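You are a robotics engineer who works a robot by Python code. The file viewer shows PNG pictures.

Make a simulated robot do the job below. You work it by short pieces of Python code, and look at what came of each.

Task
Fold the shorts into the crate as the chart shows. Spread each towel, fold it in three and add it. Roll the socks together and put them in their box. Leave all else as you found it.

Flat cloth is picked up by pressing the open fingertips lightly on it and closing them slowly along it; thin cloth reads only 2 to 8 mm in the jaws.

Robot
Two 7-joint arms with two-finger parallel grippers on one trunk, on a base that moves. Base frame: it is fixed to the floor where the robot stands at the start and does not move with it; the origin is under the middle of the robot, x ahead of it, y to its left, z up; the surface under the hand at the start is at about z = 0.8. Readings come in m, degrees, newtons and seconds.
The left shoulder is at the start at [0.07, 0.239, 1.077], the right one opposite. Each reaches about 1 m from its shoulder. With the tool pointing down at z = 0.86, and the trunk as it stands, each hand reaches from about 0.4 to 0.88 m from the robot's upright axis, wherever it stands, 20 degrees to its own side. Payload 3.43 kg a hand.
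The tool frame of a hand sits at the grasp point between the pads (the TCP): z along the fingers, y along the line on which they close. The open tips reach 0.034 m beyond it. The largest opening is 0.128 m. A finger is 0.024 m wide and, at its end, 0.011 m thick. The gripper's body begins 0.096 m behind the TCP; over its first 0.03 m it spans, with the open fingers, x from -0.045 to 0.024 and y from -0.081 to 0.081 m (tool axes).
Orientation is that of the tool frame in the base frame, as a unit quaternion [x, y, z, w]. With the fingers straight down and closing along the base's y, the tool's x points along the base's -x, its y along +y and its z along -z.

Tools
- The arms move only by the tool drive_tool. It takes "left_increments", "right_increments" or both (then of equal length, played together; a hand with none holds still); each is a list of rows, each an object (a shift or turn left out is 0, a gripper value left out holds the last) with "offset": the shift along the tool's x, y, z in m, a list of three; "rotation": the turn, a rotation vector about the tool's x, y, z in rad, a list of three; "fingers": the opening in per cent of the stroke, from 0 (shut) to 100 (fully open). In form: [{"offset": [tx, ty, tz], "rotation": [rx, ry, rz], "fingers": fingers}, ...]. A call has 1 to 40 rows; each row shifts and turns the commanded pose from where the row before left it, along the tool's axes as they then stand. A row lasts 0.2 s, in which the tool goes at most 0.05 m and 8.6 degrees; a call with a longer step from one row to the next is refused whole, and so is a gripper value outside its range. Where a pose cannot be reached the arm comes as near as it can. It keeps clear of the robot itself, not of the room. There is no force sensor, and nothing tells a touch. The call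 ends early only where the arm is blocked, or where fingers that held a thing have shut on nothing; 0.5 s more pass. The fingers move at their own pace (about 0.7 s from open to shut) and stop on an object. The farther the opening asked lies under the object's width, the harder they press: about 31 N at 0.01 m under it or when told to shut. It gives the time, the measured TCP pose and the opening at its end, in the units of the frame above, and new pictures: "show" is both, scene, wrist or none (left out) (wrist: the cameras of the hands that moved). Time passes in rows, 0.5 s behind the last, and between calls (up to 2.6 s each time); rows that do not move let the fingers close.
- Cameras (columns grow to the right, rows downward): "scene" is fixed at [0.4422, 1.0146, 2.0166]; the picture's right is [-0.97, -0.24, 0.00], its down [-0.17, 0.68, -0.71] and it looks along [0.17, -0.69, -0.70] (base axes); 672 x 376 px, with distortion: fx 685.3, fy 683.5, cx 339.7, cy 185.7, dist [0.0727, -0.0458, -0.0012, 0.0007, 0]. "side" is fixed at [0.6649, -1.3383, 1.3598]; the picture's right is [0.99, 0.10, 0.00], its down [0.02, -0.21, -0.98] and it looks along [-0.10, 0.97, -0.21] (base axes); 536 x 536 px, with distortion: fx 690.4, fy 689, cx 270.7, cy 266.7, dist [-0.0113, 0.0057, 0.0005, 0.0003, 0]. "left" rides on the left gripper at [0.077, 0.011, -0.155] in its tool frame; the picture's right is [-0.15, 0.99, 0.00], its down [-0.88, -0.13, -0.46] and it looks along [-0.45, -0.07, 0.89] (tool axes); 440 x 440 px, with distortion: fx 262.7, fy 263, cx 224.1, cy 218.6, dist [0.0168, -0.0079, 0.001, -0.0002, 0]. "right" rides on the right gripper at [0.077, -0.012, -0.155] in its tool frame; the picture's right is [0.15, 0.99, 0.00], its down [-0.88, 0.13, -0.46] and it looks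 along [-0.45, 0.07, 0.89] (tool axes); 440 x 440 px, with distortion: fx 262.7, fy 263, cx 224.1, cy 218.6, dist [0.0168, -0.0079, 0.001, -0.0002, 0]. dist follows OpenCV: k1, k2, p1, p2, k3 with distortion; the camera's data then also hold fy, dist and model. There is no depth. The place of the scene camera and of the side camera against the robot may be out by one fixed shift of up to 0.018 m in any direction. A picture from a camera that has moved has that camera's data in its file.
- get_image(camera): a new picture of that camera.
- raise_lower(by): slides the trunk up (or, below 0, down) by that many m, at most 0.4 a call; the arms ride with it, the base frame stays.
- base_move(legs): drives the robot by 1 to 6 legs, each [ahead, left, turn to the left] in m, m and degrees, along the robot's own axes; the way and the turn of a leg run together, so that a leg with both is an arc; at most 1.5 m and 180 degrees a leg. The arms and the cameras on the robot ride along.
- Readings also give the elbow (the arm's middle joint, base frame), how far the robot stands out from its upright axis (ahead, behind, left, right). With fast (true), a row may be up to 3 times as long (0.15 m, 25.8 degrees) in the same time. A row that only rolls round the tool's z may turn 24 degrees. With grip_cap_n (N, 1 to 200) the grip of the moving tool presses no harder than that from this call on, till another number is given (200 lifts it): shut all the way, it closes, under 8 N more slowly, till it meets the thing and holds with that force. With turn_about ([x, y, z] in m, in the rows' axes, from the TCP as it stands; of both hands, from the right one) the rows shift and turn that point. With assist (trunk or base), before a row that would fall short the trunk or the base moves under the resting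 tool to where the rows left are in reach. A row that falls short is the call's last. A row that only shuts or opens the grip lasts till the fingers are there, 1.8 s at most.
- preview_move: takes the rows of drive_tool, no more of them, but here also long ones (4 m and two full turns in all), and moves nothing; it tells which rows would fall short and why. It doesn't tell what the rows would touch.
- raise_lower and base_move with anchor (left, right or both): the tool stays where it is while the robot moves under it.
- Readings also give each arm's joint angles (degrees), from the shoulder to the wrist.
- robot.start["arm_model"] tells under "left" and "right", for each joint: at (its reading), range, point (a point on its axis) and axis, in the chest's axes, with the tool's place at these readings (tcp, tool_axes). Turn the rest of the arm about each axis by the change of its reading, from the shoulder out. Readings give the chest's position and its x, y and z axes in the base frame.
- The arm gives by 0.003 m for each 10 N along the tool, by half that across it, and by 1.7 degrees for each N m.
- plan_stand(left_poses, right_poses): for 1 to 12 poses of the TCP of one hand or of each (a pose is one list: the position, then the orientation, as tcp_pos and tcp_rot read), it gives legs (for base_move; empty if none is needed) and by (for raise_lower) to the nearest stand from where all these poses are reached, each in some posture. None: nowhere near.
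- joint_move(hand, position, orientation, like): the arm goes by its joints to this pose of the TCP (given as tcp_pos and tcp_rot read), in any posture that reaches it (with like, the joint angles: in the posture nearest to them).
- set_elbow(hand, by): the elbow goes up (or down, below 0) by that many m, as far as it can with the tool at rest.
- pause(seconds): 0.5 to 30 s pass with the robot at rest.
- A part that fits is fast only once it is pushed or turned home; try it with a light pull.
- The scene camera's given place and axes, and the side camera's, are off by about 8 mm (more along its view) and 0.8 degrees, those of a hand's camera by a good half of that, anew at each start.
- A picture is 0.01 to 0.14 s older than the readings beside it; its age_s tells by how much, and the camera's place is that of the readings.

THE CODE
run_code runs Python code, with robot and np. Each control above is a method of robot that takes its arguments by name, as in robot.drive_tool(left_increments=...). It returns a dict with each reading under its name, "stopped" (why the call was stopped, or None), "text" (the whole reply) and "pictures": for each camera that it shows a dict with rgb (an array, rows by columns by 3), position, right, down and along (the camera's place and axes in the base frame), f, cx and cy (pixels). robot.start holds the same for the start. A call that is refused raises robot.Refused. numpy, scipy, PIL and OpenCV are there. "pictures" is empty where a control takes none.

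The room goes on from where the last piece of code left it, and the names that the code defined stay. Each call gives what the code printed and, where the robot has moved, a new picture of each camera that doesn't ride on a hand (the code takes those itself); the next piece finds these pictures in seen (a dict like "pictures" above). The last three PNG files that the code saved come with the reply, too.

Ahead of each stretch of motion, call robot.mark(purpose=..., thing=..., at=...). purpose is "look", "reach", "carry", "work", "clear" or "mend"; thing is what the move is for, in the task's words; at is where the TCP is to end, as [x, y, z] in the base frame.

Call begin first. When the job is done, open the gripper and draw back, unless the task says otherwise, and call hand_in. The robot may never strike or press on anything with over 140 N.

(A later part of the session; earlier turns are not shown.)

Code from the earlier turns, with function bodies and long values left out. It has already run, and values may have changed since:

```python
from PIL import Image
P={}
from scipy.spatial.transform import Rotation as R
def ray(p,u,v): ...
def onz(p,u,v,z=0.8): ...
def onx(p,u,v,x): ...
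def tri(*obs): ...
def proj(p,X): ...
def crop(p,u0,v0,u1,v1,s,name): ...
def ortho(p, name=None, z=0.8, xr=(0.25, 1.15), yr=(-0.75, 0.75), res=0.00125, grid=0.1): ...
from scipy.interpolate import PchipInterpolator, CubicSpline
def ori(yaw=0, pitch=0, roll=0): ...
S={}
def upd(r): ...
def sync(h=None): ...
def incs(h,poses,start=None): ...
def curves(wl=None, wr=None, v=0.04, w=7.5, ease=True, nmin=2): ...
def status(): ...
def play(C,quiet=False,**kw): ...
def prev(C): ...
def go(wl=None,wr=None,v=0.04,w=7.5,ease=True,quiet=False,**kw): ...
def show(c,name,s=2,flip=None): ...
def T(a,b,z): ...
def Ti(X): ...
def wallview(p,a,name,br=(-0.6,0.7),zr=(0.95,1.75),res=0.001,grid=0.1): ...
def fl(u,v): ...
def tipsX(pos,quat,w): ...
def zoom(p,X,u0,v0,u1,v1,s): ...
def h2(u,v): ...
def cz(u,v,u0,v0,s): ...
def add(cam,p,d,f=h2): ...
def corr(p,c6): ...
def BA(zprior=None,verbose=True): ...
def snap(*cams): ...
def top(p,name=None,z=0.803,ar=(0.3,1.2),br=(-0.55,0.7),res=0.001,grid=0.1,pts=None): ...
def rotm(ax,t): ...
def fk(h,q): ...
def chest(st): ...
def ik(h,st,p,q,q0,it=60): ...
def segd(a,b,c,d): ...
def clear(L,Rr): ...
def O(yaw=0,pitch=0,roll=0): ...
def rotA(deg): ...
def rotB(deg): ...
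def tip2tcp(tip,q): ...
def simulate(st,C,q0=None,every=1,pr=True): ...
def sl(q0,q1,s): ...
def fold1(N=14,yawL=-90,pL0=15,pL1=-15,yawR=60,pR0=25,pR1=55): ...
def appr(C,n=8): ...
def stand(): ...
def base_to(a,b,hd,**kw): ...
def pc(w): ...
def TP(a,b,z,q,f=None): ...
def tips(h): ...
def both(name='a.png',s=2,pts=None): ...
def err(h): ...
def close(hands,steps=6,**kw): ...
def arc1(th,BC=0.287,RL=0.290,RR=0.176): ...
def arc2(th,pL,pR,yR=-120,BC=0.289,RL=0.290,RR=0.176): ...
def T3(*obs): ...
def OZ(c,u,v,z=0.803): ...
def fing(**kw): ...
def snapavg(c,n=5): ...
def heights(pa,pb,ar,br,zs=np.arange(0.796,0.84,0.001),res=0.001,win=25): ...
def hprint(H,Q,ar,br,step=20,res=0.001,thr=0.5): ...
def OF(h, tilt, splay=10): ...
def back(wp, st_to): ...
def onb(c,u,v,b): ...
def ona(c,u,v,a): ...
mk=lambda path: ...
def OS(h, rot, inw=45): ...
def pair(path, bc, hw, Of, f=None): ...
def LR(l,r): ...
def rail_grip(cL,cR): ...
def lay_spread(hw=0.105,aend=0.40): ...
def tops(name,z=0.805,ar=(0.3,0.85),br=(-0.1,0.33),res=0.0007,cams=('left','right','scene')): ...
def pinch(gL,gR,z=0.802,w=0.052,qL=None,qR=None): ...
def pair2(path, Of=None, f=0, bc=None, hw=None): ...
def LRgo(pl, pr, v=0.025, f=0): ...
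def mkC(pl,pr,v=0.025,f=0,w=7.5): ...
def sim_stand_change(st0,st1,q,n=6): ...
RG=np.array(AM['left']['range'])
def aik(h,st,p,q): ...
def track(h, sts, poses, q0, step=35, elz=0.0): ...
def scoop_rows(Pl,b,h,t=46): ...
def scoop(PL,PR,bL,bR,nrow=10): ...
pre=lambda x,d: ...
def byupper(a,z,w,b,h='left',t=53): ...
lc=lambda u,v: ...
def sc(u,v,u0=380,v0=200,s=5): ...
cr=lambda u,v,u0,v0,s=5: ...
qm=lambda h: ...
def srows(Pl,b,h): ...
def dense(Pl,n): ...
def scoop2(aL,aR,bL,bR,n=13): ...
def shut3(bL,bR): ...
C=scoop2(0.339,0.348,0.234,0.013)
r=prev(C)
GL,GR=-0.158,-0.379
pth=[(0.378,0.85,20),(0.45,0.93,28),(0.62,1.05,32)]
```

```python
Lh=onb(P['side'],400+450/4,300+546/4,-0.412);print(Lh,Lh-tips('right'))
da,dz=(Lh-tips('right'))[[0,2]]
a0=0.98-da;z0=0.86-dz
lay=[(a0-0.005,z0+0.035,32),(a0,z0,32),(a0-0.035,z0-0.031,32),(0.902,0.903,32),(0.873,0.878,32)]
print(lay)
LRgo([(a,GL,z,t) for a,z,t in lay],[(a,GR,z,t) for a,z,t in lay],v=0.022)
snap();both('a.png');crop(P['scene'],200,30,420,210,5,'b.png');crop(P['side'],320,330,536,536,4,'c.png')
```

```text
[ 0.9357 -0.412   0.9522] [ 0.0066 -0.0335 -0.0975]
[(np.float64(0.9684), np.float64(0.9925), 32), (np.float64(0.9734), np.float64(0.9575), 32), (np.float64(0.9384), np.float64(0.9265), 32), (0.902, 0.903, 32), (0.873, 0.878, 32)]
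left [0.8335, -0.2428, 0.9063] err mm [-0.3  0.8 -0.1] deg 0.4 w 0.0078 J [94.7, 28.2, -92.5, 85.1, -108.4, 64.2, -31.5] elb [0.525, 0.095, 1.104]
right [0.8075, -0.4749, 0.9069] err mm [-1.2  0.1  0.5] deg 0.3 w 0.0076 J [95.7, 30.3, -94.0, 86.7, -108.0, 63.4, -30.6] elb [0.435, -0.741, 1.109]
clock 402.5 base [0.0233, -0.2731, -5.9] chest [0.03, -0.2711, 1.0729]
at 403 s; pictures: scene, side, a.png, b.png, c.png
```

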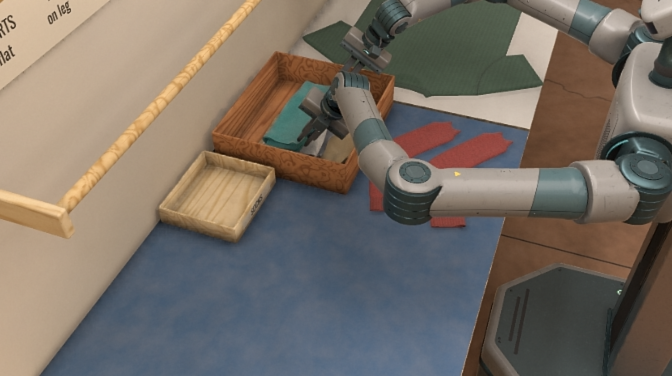

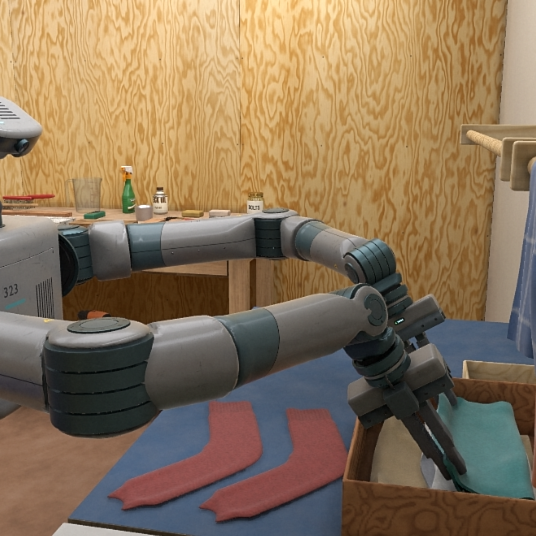

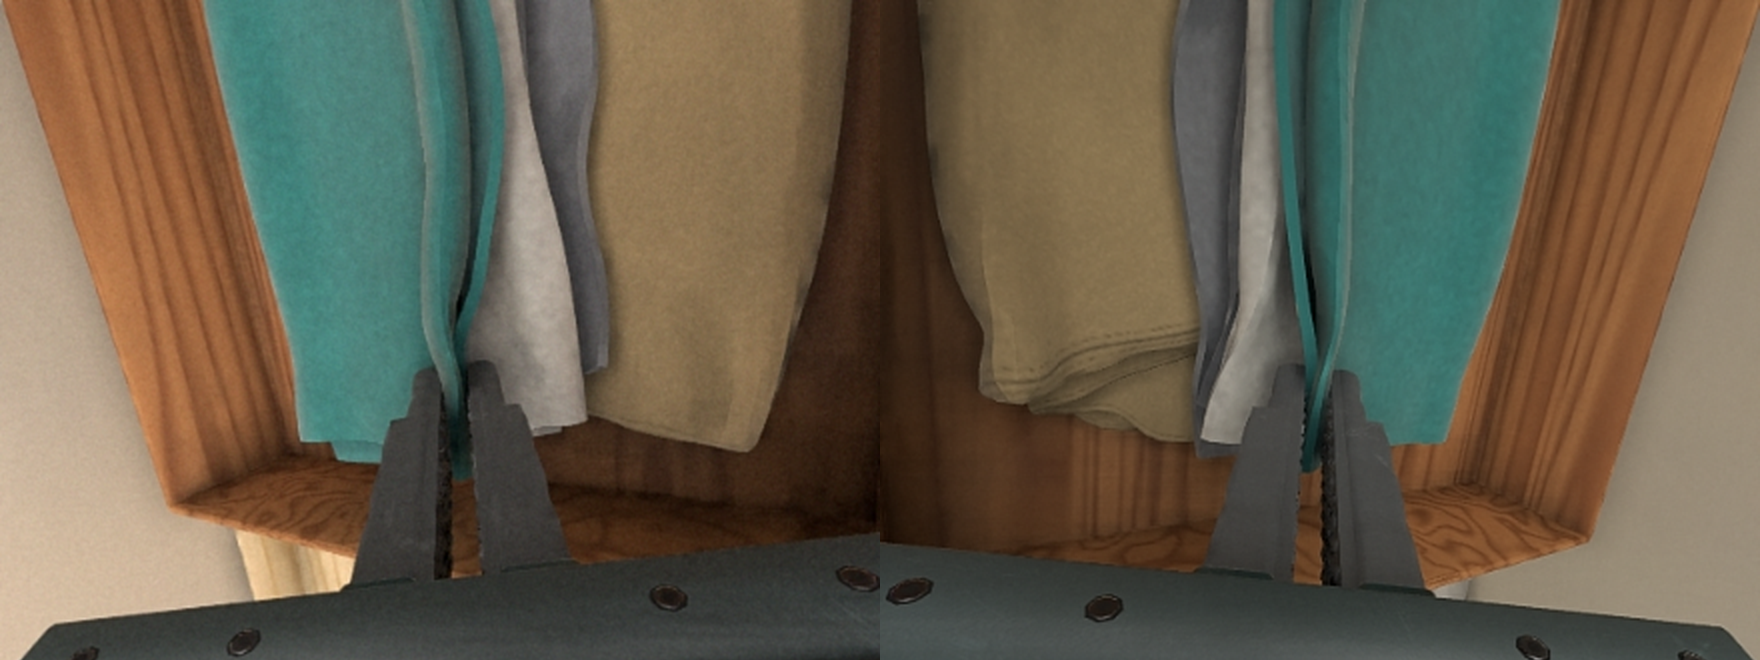

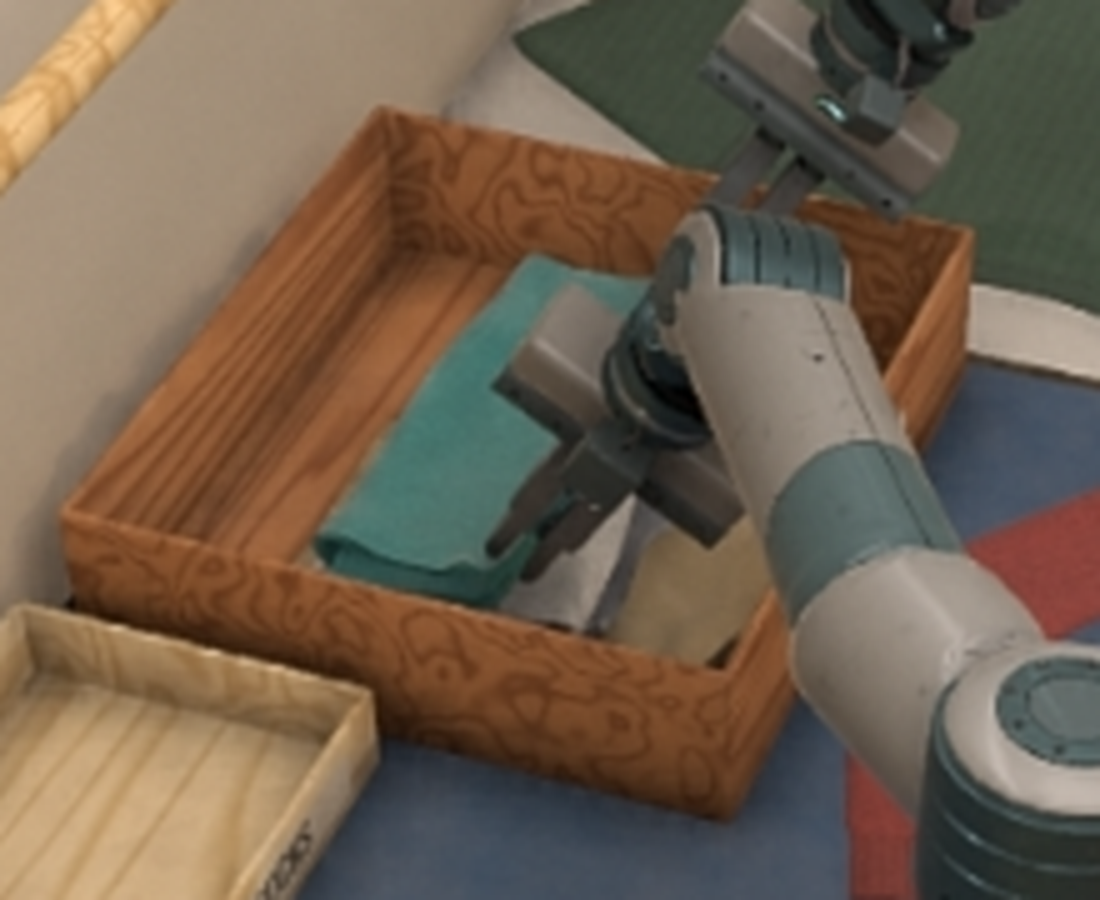

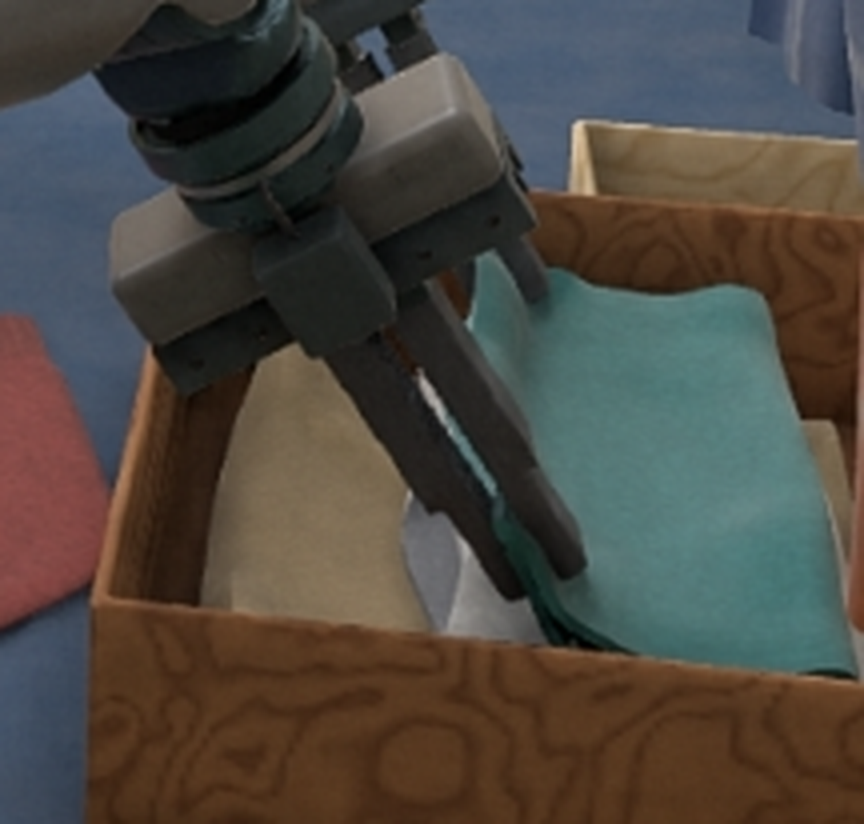

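```python
rel=[(0.865,0.875,0.022),(0.849,0.875,0.04),(0.832,0.876,0.05),(0.82,0.886,0.05),(0.805,0.93,0.05)]
C1=curves(scoop_rows(rel,GL,'left',32),scoop_rows(rel,GR,'right',32),v=0.016)
r=prev(C1)
robot.mark(purpose='clear',thing='teal towel',at=[float(x) for x in C1['left'][-1][0]])
if 'every row' in r['text']:
    play(C1);snap();both('a.png');crop(P['side'],320,330,536,536,4,'c.png');tops('b.png',z=0.868,ar=(0.72,1.09),br=(-0.48,-0.08),res=0.0007)
```

```text
7 rows: every row is in reach
left [0.7867, -0.238, 0.9711] err mm [-0.6  0.5 -0.5] deg 0.3 w 0.0498 J [100.7, 31.3, -91.0, 94.2, -104.9, 70.3, -27.0] elb [0.512, 0.117, 1.144]
right [0.7611, -0.4697, 0.9719] err mm [-1.1  0.3  0.3] deg 0.1 w 0.0501 J [101.9, 33.3, -92.7, 95.4, -104.2, 69.3, -26.3] elb [0.416, -0.759, 1.149]
clock 404.5 base [0.0233, -0.2731, -5.9] chest [0.0296, -0.2711, 1.0728]
at 404 s; pictures: scene, side, a.png, c.png, b.png
```

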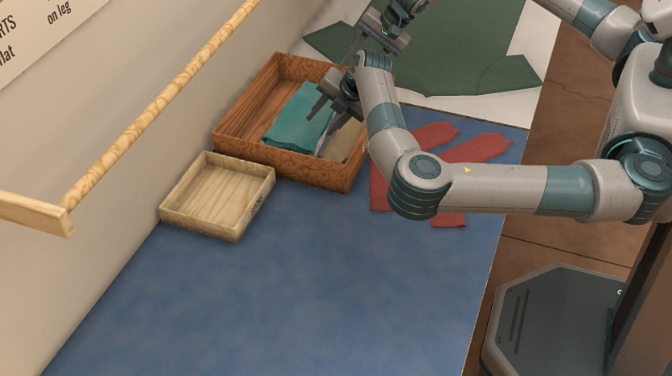

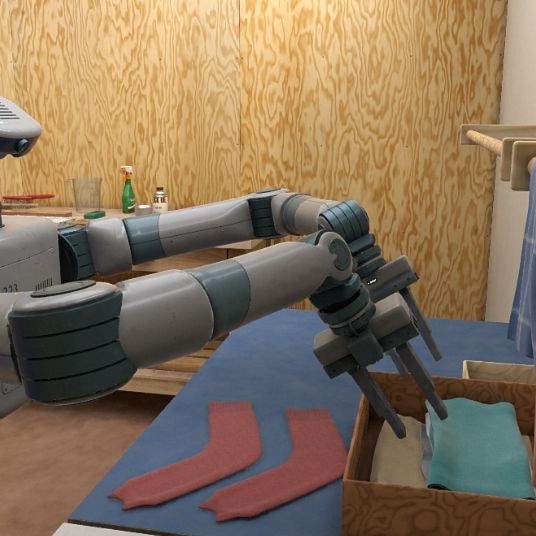

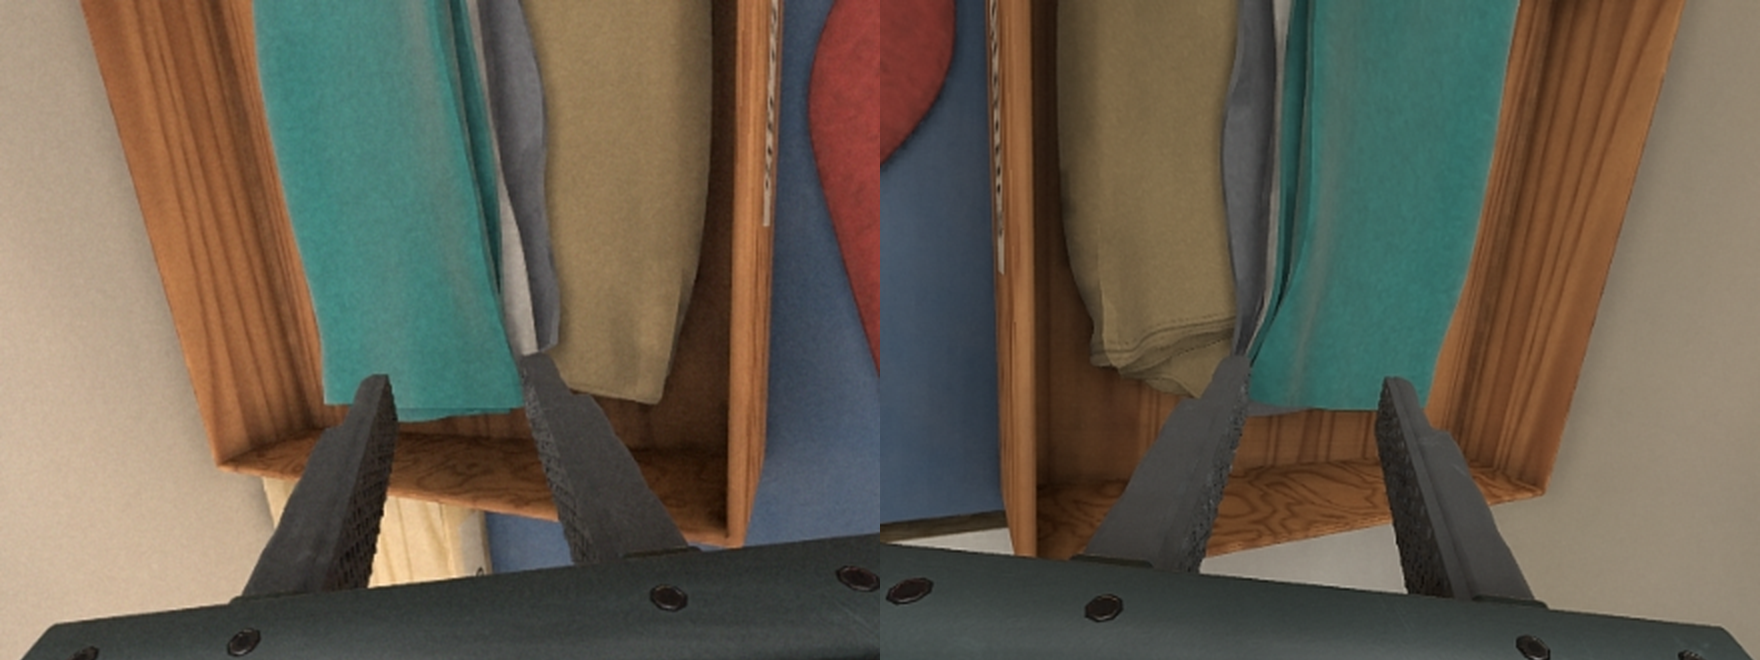

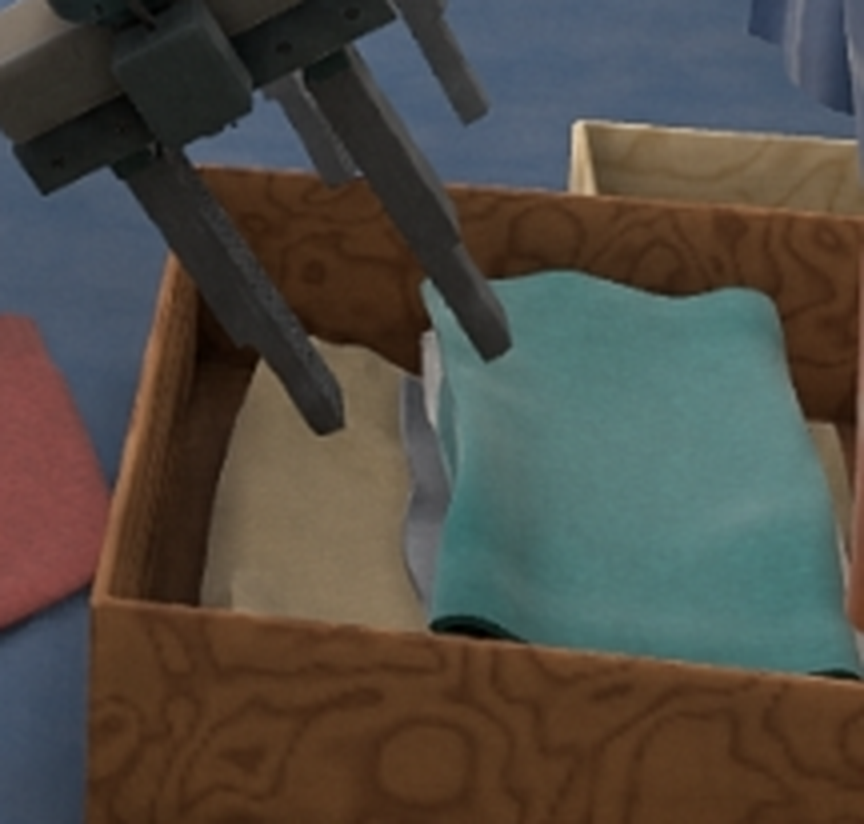

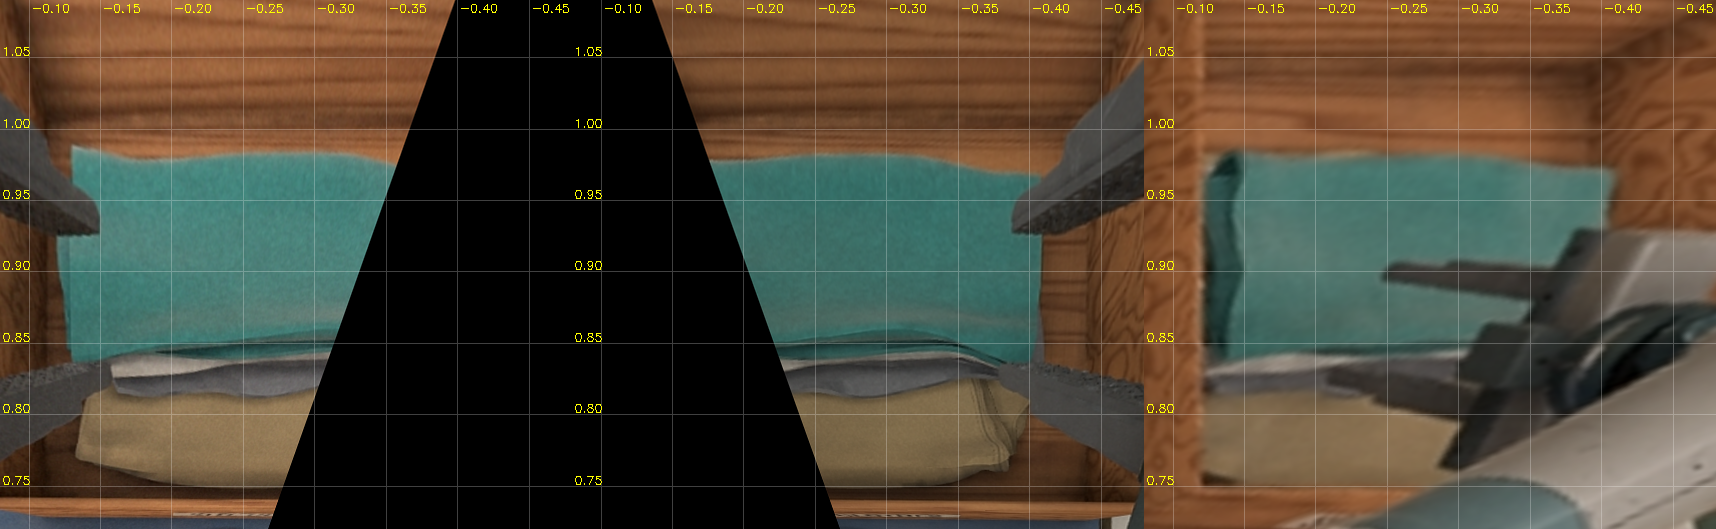

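```python
snapavg('side',3)
print(S["left joints allow a turn about the tool's z of"],S["right joints allow a turn about the tool's z of"],S['trunk travel left (down, up)'],S['stands out'])
print(robot.start['arm_model']['left'])
Image.fromarray(np.hstack([top(P[c],z=0.803,ar=(0.33,0.78),br=(-0.5,0.0),res=0.0007,grid=0.05) for c in ('scene','side')])).save('a.png')
```

```text
[140.0, -230.0] [230.0, -140.0] [-0.553, 0.387] [0.8, 0.3, 0.5, 0.52]
{'at': [167.44, 30.07, -120.24, 81.94, -28.66, 115.14, -132.27], 'range': [[-66.0, 170.0], [-23.0, 147.0], [-147.0, 147.0], [2.0, 144.0], [-164.0, 164.0], [-115.0, 115.0], [-172.0, 172.0]], 'point': [[0.0671, 0.1629, 0.0006], [0.0671, 0.239, 0.0006], [0.0909, 0.3034, 0.1093], [0.1658, 0.4292, 0.3731], [0.2343, 0.3766, 0.4452], [0.3728, 0.2232, 0.5436], [0.373, 0.223, 0.4886]], 'axis': [[0.0, -1.0, -0.0004], [-0.9767, -0.0001, 0.2147], [-0.1858, -0.5008, -0.8454], [0.7896, 0.436, -0.4318], [-0.6051, 0.6702, -0.4298], [0.7417, 0.6707, 0.0014], [-0.0048, 0.0031, 1.0]], 'slides': [False, False, False, False, False, False, False], 'tcp': [0.3739, 0.2225, 0.3076], 'tool_axes': [[-1.0, 0.0026, -0.0048], [0.0027, 1.0, -0.0031], [0.0048, -0.0031, -1.0]]}
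at 404 s; pictures: a.png
```

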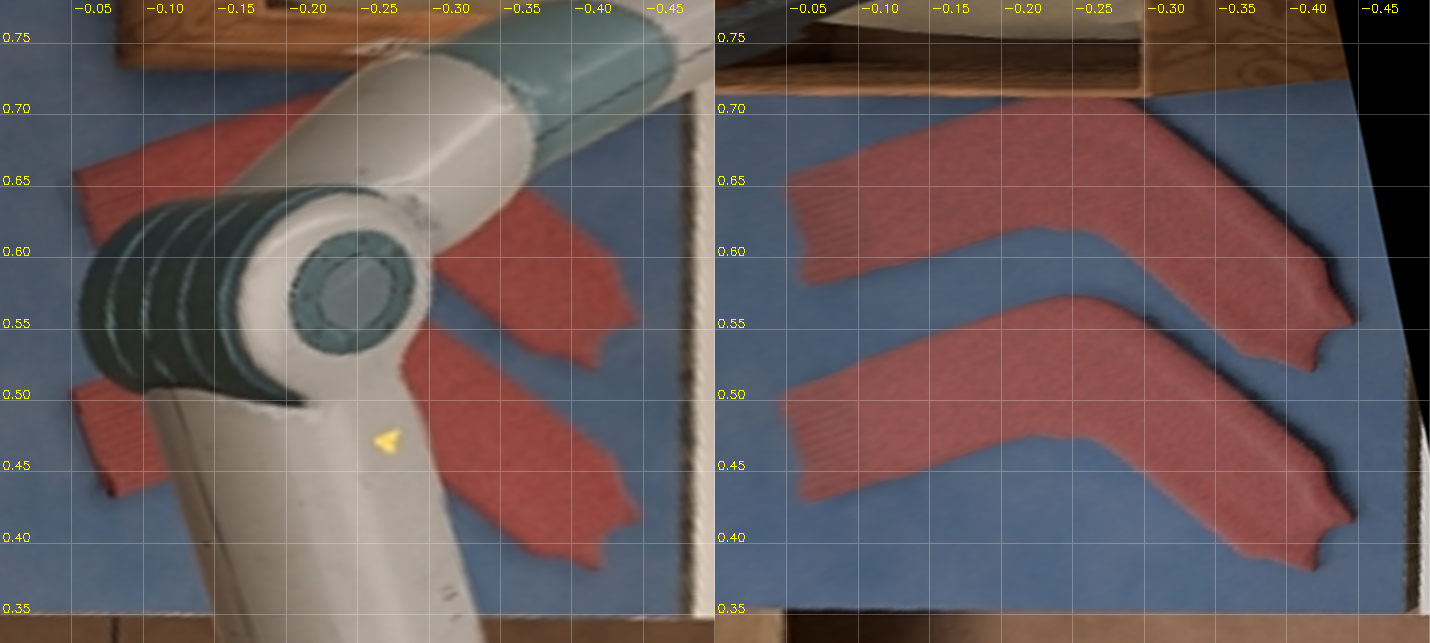

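```python
status()
def OM(psi,al,rho): return O(180+psi,-90+al)*R.from_rotvec([0,0,-np.radians(rho)])
def OY(h,yaw,tilt=0,splay=10): return R.from_euler('z',yaw,degrees=True)*OF(h,tilt,splay)
q=OM(0,0,90);print(Ti(q.apply([0,0,1])).round(2),Ti(q.apply([1,0,0])).round(2))
# hand sample points (tool axes) for table clearance
HB=np.array([[x,y,z] for x in(-0.026,0.028) for y in np.linspace(-0.083,0.083,7) for z in(-0.096,-0.125,-0.15)]+[[-0.047,y,z] for y in(-0.02,0.02) for z in(-0.096,-0.135)]
 +[[0.077+x,0.011+y,-0.155+z] for x in(-0.022,0.024) for y in(-0.022,0.022) for z in(-0.03,0.012)]+[[0.045*np.cos(t),0.045*np.sin(t),z] for t in np.linspace(0,6.28,9) for z in(-0.17,-0.24)])
def tclear(p,q):
    X=np.array([Ti(x) for x in np.array(p)+q.apply(HB)]);da=np.maximum(0.356-X[:,0],0);dz=np.maximum(X[:,2]-0.8005,0)
    d=np.hypot(da,dz);ins=(X[:,0]>0.356)&(X[:,2]<0.8005);d[ins]=-np.minimum(X[ins,0]-0.356,0.8005-X[ins,2]);return d.min()
u1=np.array([0.6,0.8]);v1=np.array([0.8,-0.6]);toe=np.array([0.325,-0.432])
def stroke1(r0,n=24,R_=400):
    out=[]
    for k in np.linspace(0,1,n):
        x=toe+0.012*v1+(0.02+0.125*k)*u1;out.append(TP(x[0],x[1],0.815+0.013*min(1,4*k),OM(-37,8+14*min(1,3*k),r0+R_*k),0))
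    return out
def stroke2(r0,n=24,R_=400):
    P_=PchipInterpolator([0,0.2,0.35,0.5,1],np.array([[0.42,-0.325,-37],[0.442,-0.295,-35],[0.455,-0.25,-10],[0.455,-0.20,15],[0.425,-0.10,17]]))
    return [TP(x[0],x[1],0.83,OM(x[2],22,r0+R_*k),0) for k in np.linspace(0,1,n) for x in [P_(k)]]
def run(h,st,poses,q):
    Qs=[]
    for i,(p,o,_) in enumerate(poses):
        q2,e,K=ik(h,st,p,o,q,it=25)
        if e>0.003: break
        q=q2;Qs.append((q,K))
    return Qs
from scipy.spatial.transform import Slerp
def between(A,B,n):
    sl=Slerp([0,1],R.concatenate([A[1],B[1]]));return [(A[0]+(B[0]-A[0])*k,sl(k),0) for k in np.linspace(0,1,n+1)[1:]]
q0=np.radians(S['left_joint angles'])
for st in [(a,b,0,z) for a in(-0.2,-0.3) for b in(-0.25,-0.4,-0.55) for z in(1.07,)]:
    A=TP(0.414,-0.117,0.86,OY('left',17),0);qa,e,K=ik('left',st,A[0],A[1],q0)
    B=TP(0.31,-0.40,0.82,OM(-37,8,0),0)
    Qs=run('left',st,between(A,B,12),qa)
    if len(Qs)<12: print(st,'no way');continue
    q=Qs[-1][0]
    lo=len(run('left',st,[TP(0.31,-0.40,0.82,OM(-37,8,-r),0) for r in range(10,400,10)],q))*10
    hi=len(run('left',st,[TP(0.31,-0.40,0.82,OM(-37,8,r),0) for r in range(10,400,10)],q))*10
    print(st,np.degrees(q).round(),Ti(Qs[-1][1]['el']).round(2),'window',-lo,hi)
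```

```text
left [0.7867, -0.238, 0.9711] err mm [-0.6  0.5 -0.5] deg 0.3 w 0.0498 J [100.7, 31.3, -91.0, 94.2, -104.9, 70.3, -27.0] elb [0.512, 0.117, 1.144]
right [0.7611, -0.4697, 0.9719] err mm [-1.1  0.3  0.3] deg 0.1 w 0.0501 J [101.9, 33.3, -92.7, 95.4, -104.2, 69.3, -26.3] elb [0.416, -0.759, 1.149]
clock 404.5 base [0.0233, -0.2731, -5.9] chest [0.0296, -0.2711, 1.0728]
[ 1. -0. -0.] [0. 1. 0.]
(-0.2, -0.25, 0, 1.07) no way
(-0.2, -0.4, 0, 1.07) [  -4.   10.  -24.  142. -164.   53.   -4.] [-0.13 -0.1   0.64] window -160 210
(-0.2, -0.55, 0, 1.07) [  -5.   47.  -20.  142. -163.   30.   26.] [-0.13 -0.    0.77] window -190 220
(-0.3, -0.25, 0, 1.07) no way
(-0.3, -0.4, 0, 1.07) [  13.   18.  -30.  128. -164.   47.    9.] [-0.11 -0.05  0.67] window -180 210
(-0.3, -0.55, 0, 1.07) [  16.   50.  -35.  129. -164.   26.   35.] [-0.13  0.01  0.8 ] window -200 220
at 404 s; pictures: none, as the robot has not moved
```

```python
K1=TP(0.347,-0.423,0.815,OM(-37,8,0),0);K2=TP(0.42,-0.325,0.83,OM(-37,22,0),0);K3=TP(0.425,-0.10,0.83,OM(17,22,0),0)
def fam(h,st,K,zs=(0.8,0.88,0.96,1.04,1.12)):
    r=aik(h,st,K[0],K[1])
    if r is None: return 'none'
    J,m,el=r;J6=J.copy();J6[:,6]=0;m=np.minimum(J6-RG[:,0],RG[:,1]-J6).min(1);s=''
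    for z in zs:
        ok=(m>3)&(abs(el[:,2]-z)<0.02)&(abs(J[:,2])<140)&(J[:,2]<20)
        if not ok.any(): s+=' | %.2f -'%z;continue
        idx=np.where(ok)[0];idx=idx[np.abs(J[idx,4]+60)<90] if (np.abs(J[idx,4]+60)<90).any() else idx
        i=idx[np.argmin(abs(el[idx,2]-z))];s+=' | %.2f J4 %d J5 %d J6 %d J7 %d'%(z,*J[i,3:])
    return s
for st in [(a,b,0,z) for z in(1.07,) for a in(-0.25,-0.35) for b in(-0.2,-0.3,-0.4,-0.5,-0.6)]:
    print(st)
    for K in(K1,K2,K3): print('   ',fam('left',st,K))
```

```text
(-0.25, -0.2, 0, 1.07)
     | 0.80 J4 112 J5 -21 J6 -63 J7 -108 | 0.88 J4 112 J5 -20 J6 -70 J7 -90 | 0.96 J4 112 J5 -17 J6 -75 J7 -75 | 1.04 J4 112 J5 -13 J6 -80 J7 -57 | 1.12 J4 112 J5 -7 J6 -83 J7 -39
     | 0.80 J4 114 J5 10 J6 -64 J7 -135 | 0.88 J4 114 J5 9 J6 -61 J7 -118 | 0.96 J4 114 J5 6 J6 -59 J7 -97 | 1.04 J4 114 J5 3 J6 -57 J7 -80 | 1.12 J4 114 J5 0 J6 -57 J7 -63
     | 0.80 J4 120 J5 -18 J6 -111 J7 -111 | 0.88 - | 0.96 - | 1.04 J4 120 J5 20 J6 -110 J7 -58 | 1.12 J4 120 J5 29 J6 -104 J7 -44
(-0.25, -0.3, 0, 1.07)
     | 0.80 J4 123 J5 -20 J6 -60 J7 -109 | 0.88 J4 123 J5 -22 J6 -65 J7 -93 | 0.96 J4 123 J5 -23 J6 -73 J7 -74 | 1.04 J4 123 J5 -21 J6 -79 J7 -59 | 1.12 -
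     | 0.80 J4 121 J5 18 J6 -60 J7 -142 | 0.88 J4 121 J5 13 J6 -55 J7 -121 | 0.96 J4 121 J5 7 J6 -52 J7 -102 | 1.04 J4 121 J5 0 J6 -51 J7 -83 | 1.12 J4 121 J5 -6 J6 -52 J7 -64
     | 0.80 J4 127 J5 -12 J6 -104 J7 -111 | 0.88 J4 127 J5 -4 J6 -107 J7 -95 | 0.96 J4 127 J5 4 J6 -107 J7 -79 | 1.04 J4 127 J5 12 J6 -104 J7 -63 | 1.12 J4 127 J5 20 J6 -100 J7 -48
(-0.25, -0.4, 0, 1.07)
     | 0.80 J4 129 J5 -16 J6 -49 J7 -115 | 0.88 J4 129 J5 -25 J6 -57 J7 -92 | 0.96 J4 129 J5 -29 J6 -64 J7 -76 | 1.04 J4 129 J5 -31 J6 -74 J7 -58 | 1.12 -
     | 0.80 J4 124 J5 29 J6 -52 J7 -150 | 0.88 J4 124 J5 21 J6 -46 J7 -131 | 0.96 J4 124 J5 11 J6 -41 J7 -110 | 1.04 J4 124 J5 -2 J6 -40 J7 -87 | 1.12 J4 124 J5 -14 J6 -42 J7 -64
     | 0.80 J4 130 J5 -7 J6 -93 J7 -116 | 0.88 J4 130 J5 -2 J6 -95 J7 -100 | 0.96 J4 130 J5 1 J6 -95 J7 -85 | 1.04 J4 130 J5 6 J6 -94 J7 -69 | 1.12 J4 130 J5 10 J6 -91 J7 -54
(-0.25, -0.5, 0, 1.07)
     | 0.80 J4 132 J5 -8 J6 -36 J7 -121 | 0.88 J4 132 J5 -24 J6 -41 J7 -97 | 0.96 J4 132 J5 -34 J6 -49 J7 -77 | 1.04 J4 132 J5 -41 J6 -61 J7 -59 | 1.12 -
     | 0.80 J4 122 J5 -133 J6 50 J7 9 | 0.88 J4 122 J5 -141 J6 37 J7 30 | 0.96 J4 122 J5 22 J6 -29 J7 -125 | 1.04 J4 122 J5 -1 J6 -26 J7 -92 | 1.12 J4 122 J5 -24 J6 -29 J7 -61
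     | 0.80 J4 128 J5 0 J6 -80 J7 -122 | 0.88 J4 128 J5 0 J6 -80 J7 -106 | 0.96 J4 128 J5 1 J6 -79 J7 -91 | 1.04 J4 128 J5 2 J6 -79 J7 -75 | 1.12 J4 128 J5 3 J6 -78 J7 -59
(-0.25, -0.6, 0, 1.07)
     | 0.80 J4 129 J5 25 J6 -23 J7 -155 | 0.88 J4 129 J5 -17 J6 -22 J7 -104 | 0.96 J4 129 J5 -41 J6 -30 J7 -73 | 1.04 J4 129 J5 -54 J6 -45 J7 -52 | 1.12 -
     | 0.80 J4 117 J5 -114 J6 48 J7 -8 | 0.88 J4 117 J5 -116 J6 31 J7 3 | 0.96 J4 117 J5 -127 J6 18 J7 21 | 1.04 J4 117 J5 7 J6 -10 J7 -105 | 1.12 J4 117 J5 -39 J6 -13 J7 -52
     | 0.80 J4 122 J5 9 J6 -67 J7 -134 | 0.88 J4 122 J5 7 J6 -64 J7 -114 | 0.96 J4 122 J5 4 J6 -62 J7 -97 | 1.04 J4 122 J5 1 J6 -62 J7 -80 | 1.12 -
(-0.35, -0.2, 0, 1.07)
     | 0.80 J4 98 J5 -15 J6 -48 J7 -114 | 0.88 J4 98 J5 -17 J6 -53 J7 -93 | 0.96 J4 98 J5 -17 J6 -58 J7 -74 | 1.04 J4 98 J5 -15 J6 -63 J7 -56 | 1.12 J4 98 J5 -11 J6 -66 J7 -38
     | 0.80 J4 96 J5 18 J6 -54 J7 -151 | 0.88 J4 96 J5 17 J6 -48 J7 -131 | 0.96 J4 96 J5 13 J6 -44 J7 -109 | 1.04 J4 96 J5 7 J6 -41 J7 -85 | 1.12 J4 96 J5 0 J6 -40 J7 -60
     | 0.80 J4 103 J5 -16 J6 -96 J7 -114 | 0.88 J4 103 J5 -3 J6 -99 J7 -97 | 0.96 J4 103 J5 6 J6 -99 J7 -83 | 1.04 J4 103 J5 19 J6 -95 J7 -66 | 1.12 J4 103 J5 27 J6 -89 J7 -53
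(-0.35, -0.3, 0, 1.07)
     | 0.80 J4 108 J5 -12 J6 -45 J7 -115 | 0.88 J4 108 J5 -18 J6 -50 J7 -92 | 0.96 J4 108 J5 -21 J6 -55 J7 -75 | 1.04 J4 108 J5 -22 J6 -61 J7 -56 | 1.12 J4 108 J5 -21 J6 -67 J7 -41
     | 0.80 J4 103 J5 27 J6 -51 J7 -155 | 0.88 J4 103 J5 23 J6 -43 J7 -134 | 0.96 J4 103 J5 16 J6 -39 J7 -114 | 1.04 J4 103 J5 4 J6 -35 J7 -86 | 1.12 J4 103 J5 -6 J6 -36 J7 -63
     | 0.80 J4 110 J5 -12 J6 -90 J7 -119 | 0.88 J4 110 J5 -2 J6 -93 J7 -101 | 0.96 J4 110 J5 5 J6 -92 J7 -86 | 1.04 J4 110 J5 14 J6 -89 J7 -69 | 1.12 J4 110 J5 21 J6 -85 J7 -55
(-0.35, -0.4, 0, 1.07)
     | 0.80 J4 114 J5 -4 J6 -37 J7 -123 | 0.88 J4 114 J5 -18 J6 -41 J7 -95 | 0.96 J4 114 J5 -26 J6 -47 J7 -76 | 1.04 J4 114 J5 -31 J6 -56 J7 -55 | 1.12 -
     | 0.80 J4 105 J5 -140 J6 49 J7 13 | 0.88 J4 105 J5 -145 J6 38 J7 33 | 0.96 J4 105 J5 24 J6 -31 J7 -125 | 1.04 J4 105 J5 3 J6 -27 J7 -90 | 1.12 J4 105 J5 -15 J6 -28 J7 -60
     | 0.80 J4 112 J5 -5 J6 -83 J7 -120 | 0.88 J4 112 J5 0 J6 -83 J7 -105 | 0.96 J4 112 J5 5 J6 -82 J7 -87 | 1.04 J4 112 J5 10 J6 -80 J7 -72 | 1.12 J4 112 J5 14 J6 -77 J7 -58
(-0.35, -0.5, 0, 1.07)
     | 0.80 J4 116 J5 10 J6 -28 J7 -139 | 0.88 J4 116 J5 -15 J6 -29 J7 -100 | 0.96 J4 116 J5 -31 J6 -35 J7 -75 | 1.04 J4 116 J5 -40 J6 -46 J7 -52 | 1.12 -
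     | 0.80 J4 104 J5 -125 J6 47 J7 -1 | 0.88 J4 104 J5 -128 J6 33 J7 14 | 0.96 J4 104 J5 -137 J6 23 J7 34 | 1.04 J4 104 J5 5 J6 -15 J7 -96 | 1.12 J4 104 J5 -31 J6 -18 J7 -49
     | 0.80 J4 111 J5 0 J6 -72 J7 -130 | 0.88 J4 111 J5 3 J6 -72 J7 -111 | 0.96 J4 111 J5 5 J6 -71 J7 -96 | 1.04 J4 111 J5 7 J6 -68 J7 -76 | 1.12 J4 111 J5 8 J6 -66 J7 -61
(-0.35, -0.6, 0, 1.07)
     | 0.80 J4 114 J5 -139 J6 21 J7 11 | 0.88 J4 114 J5 -5 J6 -15 J7 -111 | 0.96 J4 114 J5 -40 J6 -21 J7 -68 | 1.04 J4 114 J5 -55 J6 -35 J7 -42 | 1.12 -
     | 0.80 J4 99 J5 -111 J6 51 J7 -19 | 0.88 J4 99 J5 -104 J6 32 J7 -9 | 0.96 J4 99 J5 -103 J6 19 J7 -2 | 1.04 J4 99 J5 -132 J6 3 J7 38 | 1.12 J4 99 J5 -76 J6 -14 J7 -6
     | 0.80 J4 105 J5 9 J6 -62 J7 -137 | 0.88 J4 105 J5 9 J6 -59 J7 -118 | 0.96 J4 105 J5 8 J6 -57 J7 -101 | 1.04 J4 105 J5 6 J6 -55 J7 -81 | 1.12 J4 105 J5 4 J6 -53 J7 -63
at 404 s; pictures: none, as the robot has not moved
```

```python
robot.mark(purpose='reach',thing='socks',at=[float(x) for x in T(0.638,-0.117,0.836)])
base_to(-0.145,-0.26,0)
f=pc(0.045)
C=curves([TP(0.638,-0.117,0.88,OY('left',17),f)],[TP(0.573,-0.385,0.88,OY('right',-37),f)],v=0.035)
r=prev(C)
if 'every row' in r['text']: play(C)
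snap();both('a.png');tops('b.png',z=0.804,ar=(0.34,0.76),br=(-0.49,-0.02),res=0.0008)
```

```text
stopped None stand [-0.142 -0.258  0.2    1.073]
8 rows: every row is in reach
left [0.621, -0.1792, 0.9137] err mm [0.5 0.2 0.2] deg 0.2 w 0.0468 J [95.9, 21.1, -89.0, 58.7, -81.3, 87.2, -35.2] elb [0.343, 0.07, 1.116]
right [0.5234, -0.4488, 0.9136] err mm [-0.6  0.1  0.1] deg 0.1 w 0.047 J [97.7, 29.0, -90.9, 82.7, -84.2, 83.4, 0.9] elb [0.24, -0.705, 1.125]
clock 409.6 base [-0.1685, -0.2413, -6.0] chest [-0.1657, -0.2421, 1.0728]
at 410 s; pictures: scene, side, a.png, b.png
```

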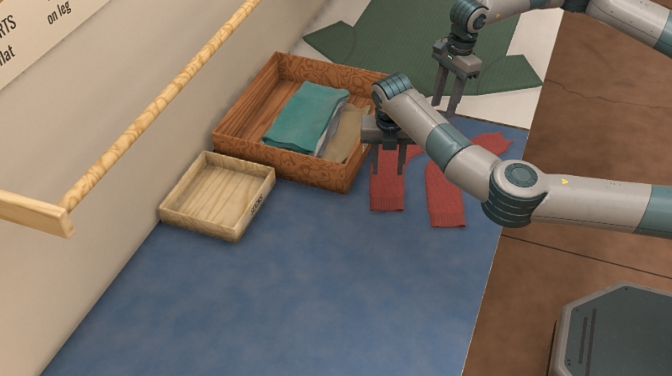

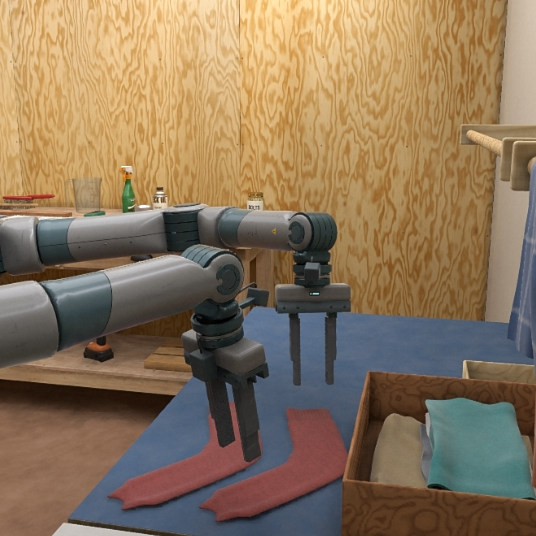

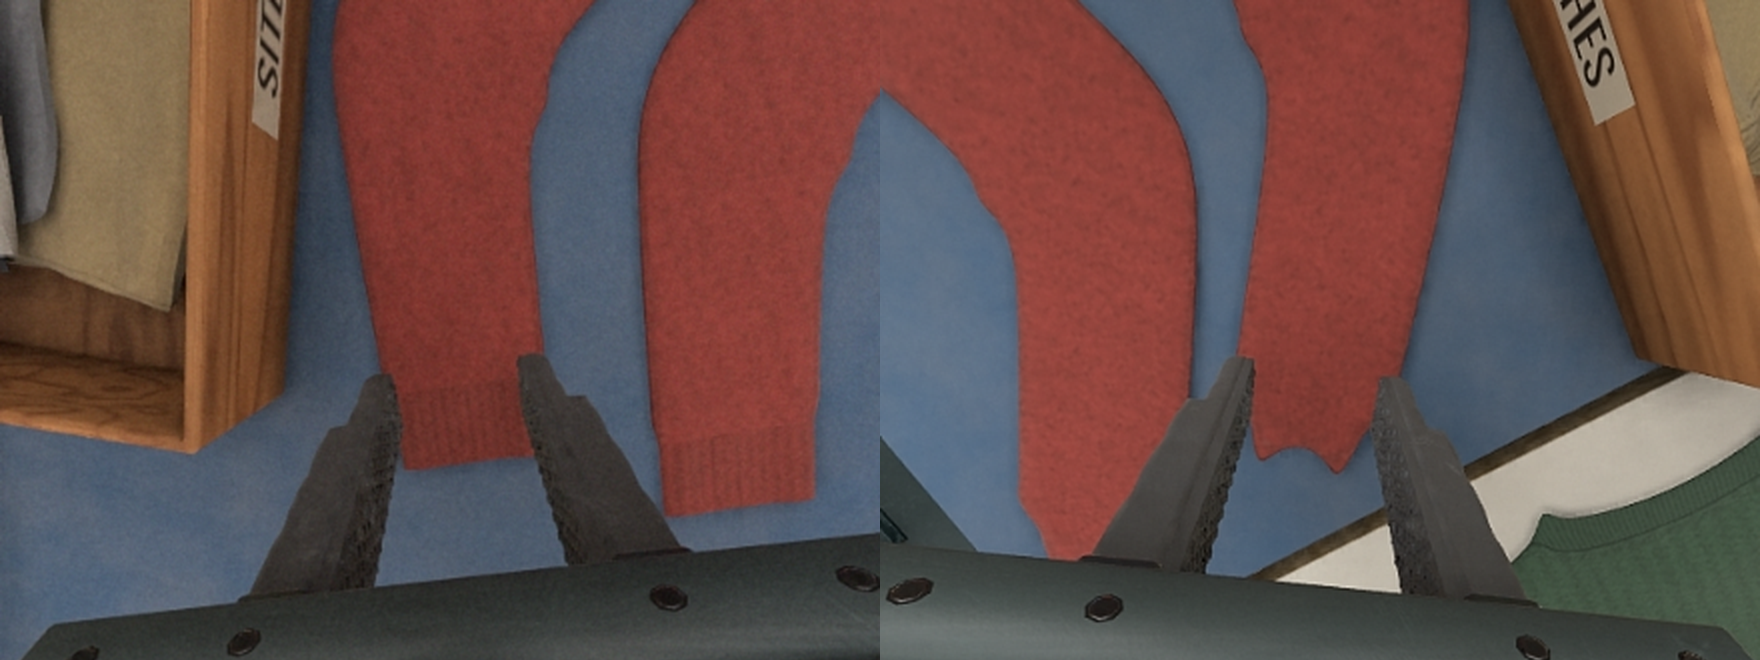

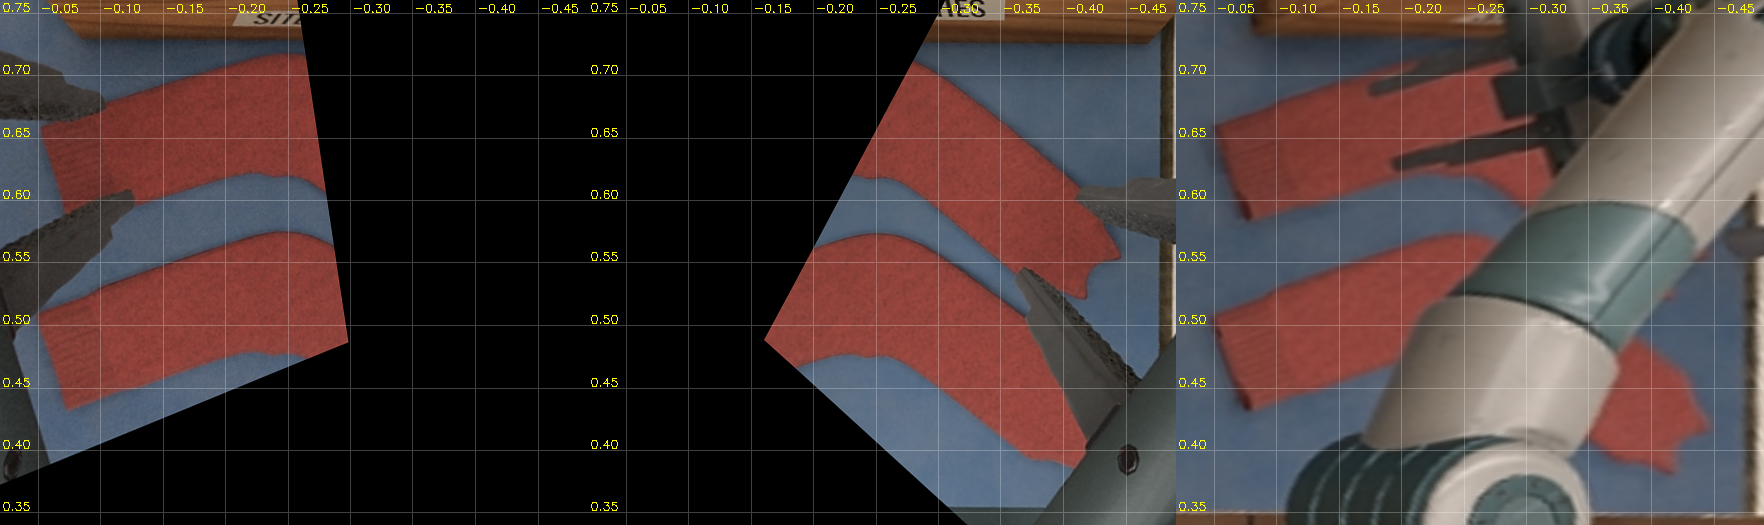

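```python
gL=(0.639,-0.117);gR=(0.574,-0.386);qL=OY('left',17);qR=OY('right',-37)
pinch(gL,gR,z=0.802,w=0.046,qL=qL,qR=qR)
snap();both('a.png');tops('b.png',z=0.804,ar=(0.34,0.76),br=(-0.49,-0.02),res=0.0008)
```

```text
give [0.4 0.5 2. ] [-0.3  0.1  1.5]
left [0.6219, -0.1788, 0.8382] err mm [0.4 0.7 2.8] deg 0.4 w 0.0045 J [90.1, 21.6, -90.1, 59.6, -83.9, 81.4, -35.7] elb [0.345, 0.074, 1.0741]
right [0.5243, -0.4497, 0.8374] err mm [-0.6  0.3  2. ] deg 0.2 w 0.0045 J [92.2, 29.2, -93.7, 83.3, -88.2, 77.4, 1.1] elb [0.242, -0.707, 1.086]
clock 423.3 base [-0.1685, -0.2413, -6.0] chest [-0.1666, -0.2419, 1.0727]
at 423 s; pictures: scene, side, a.png, b.png
```

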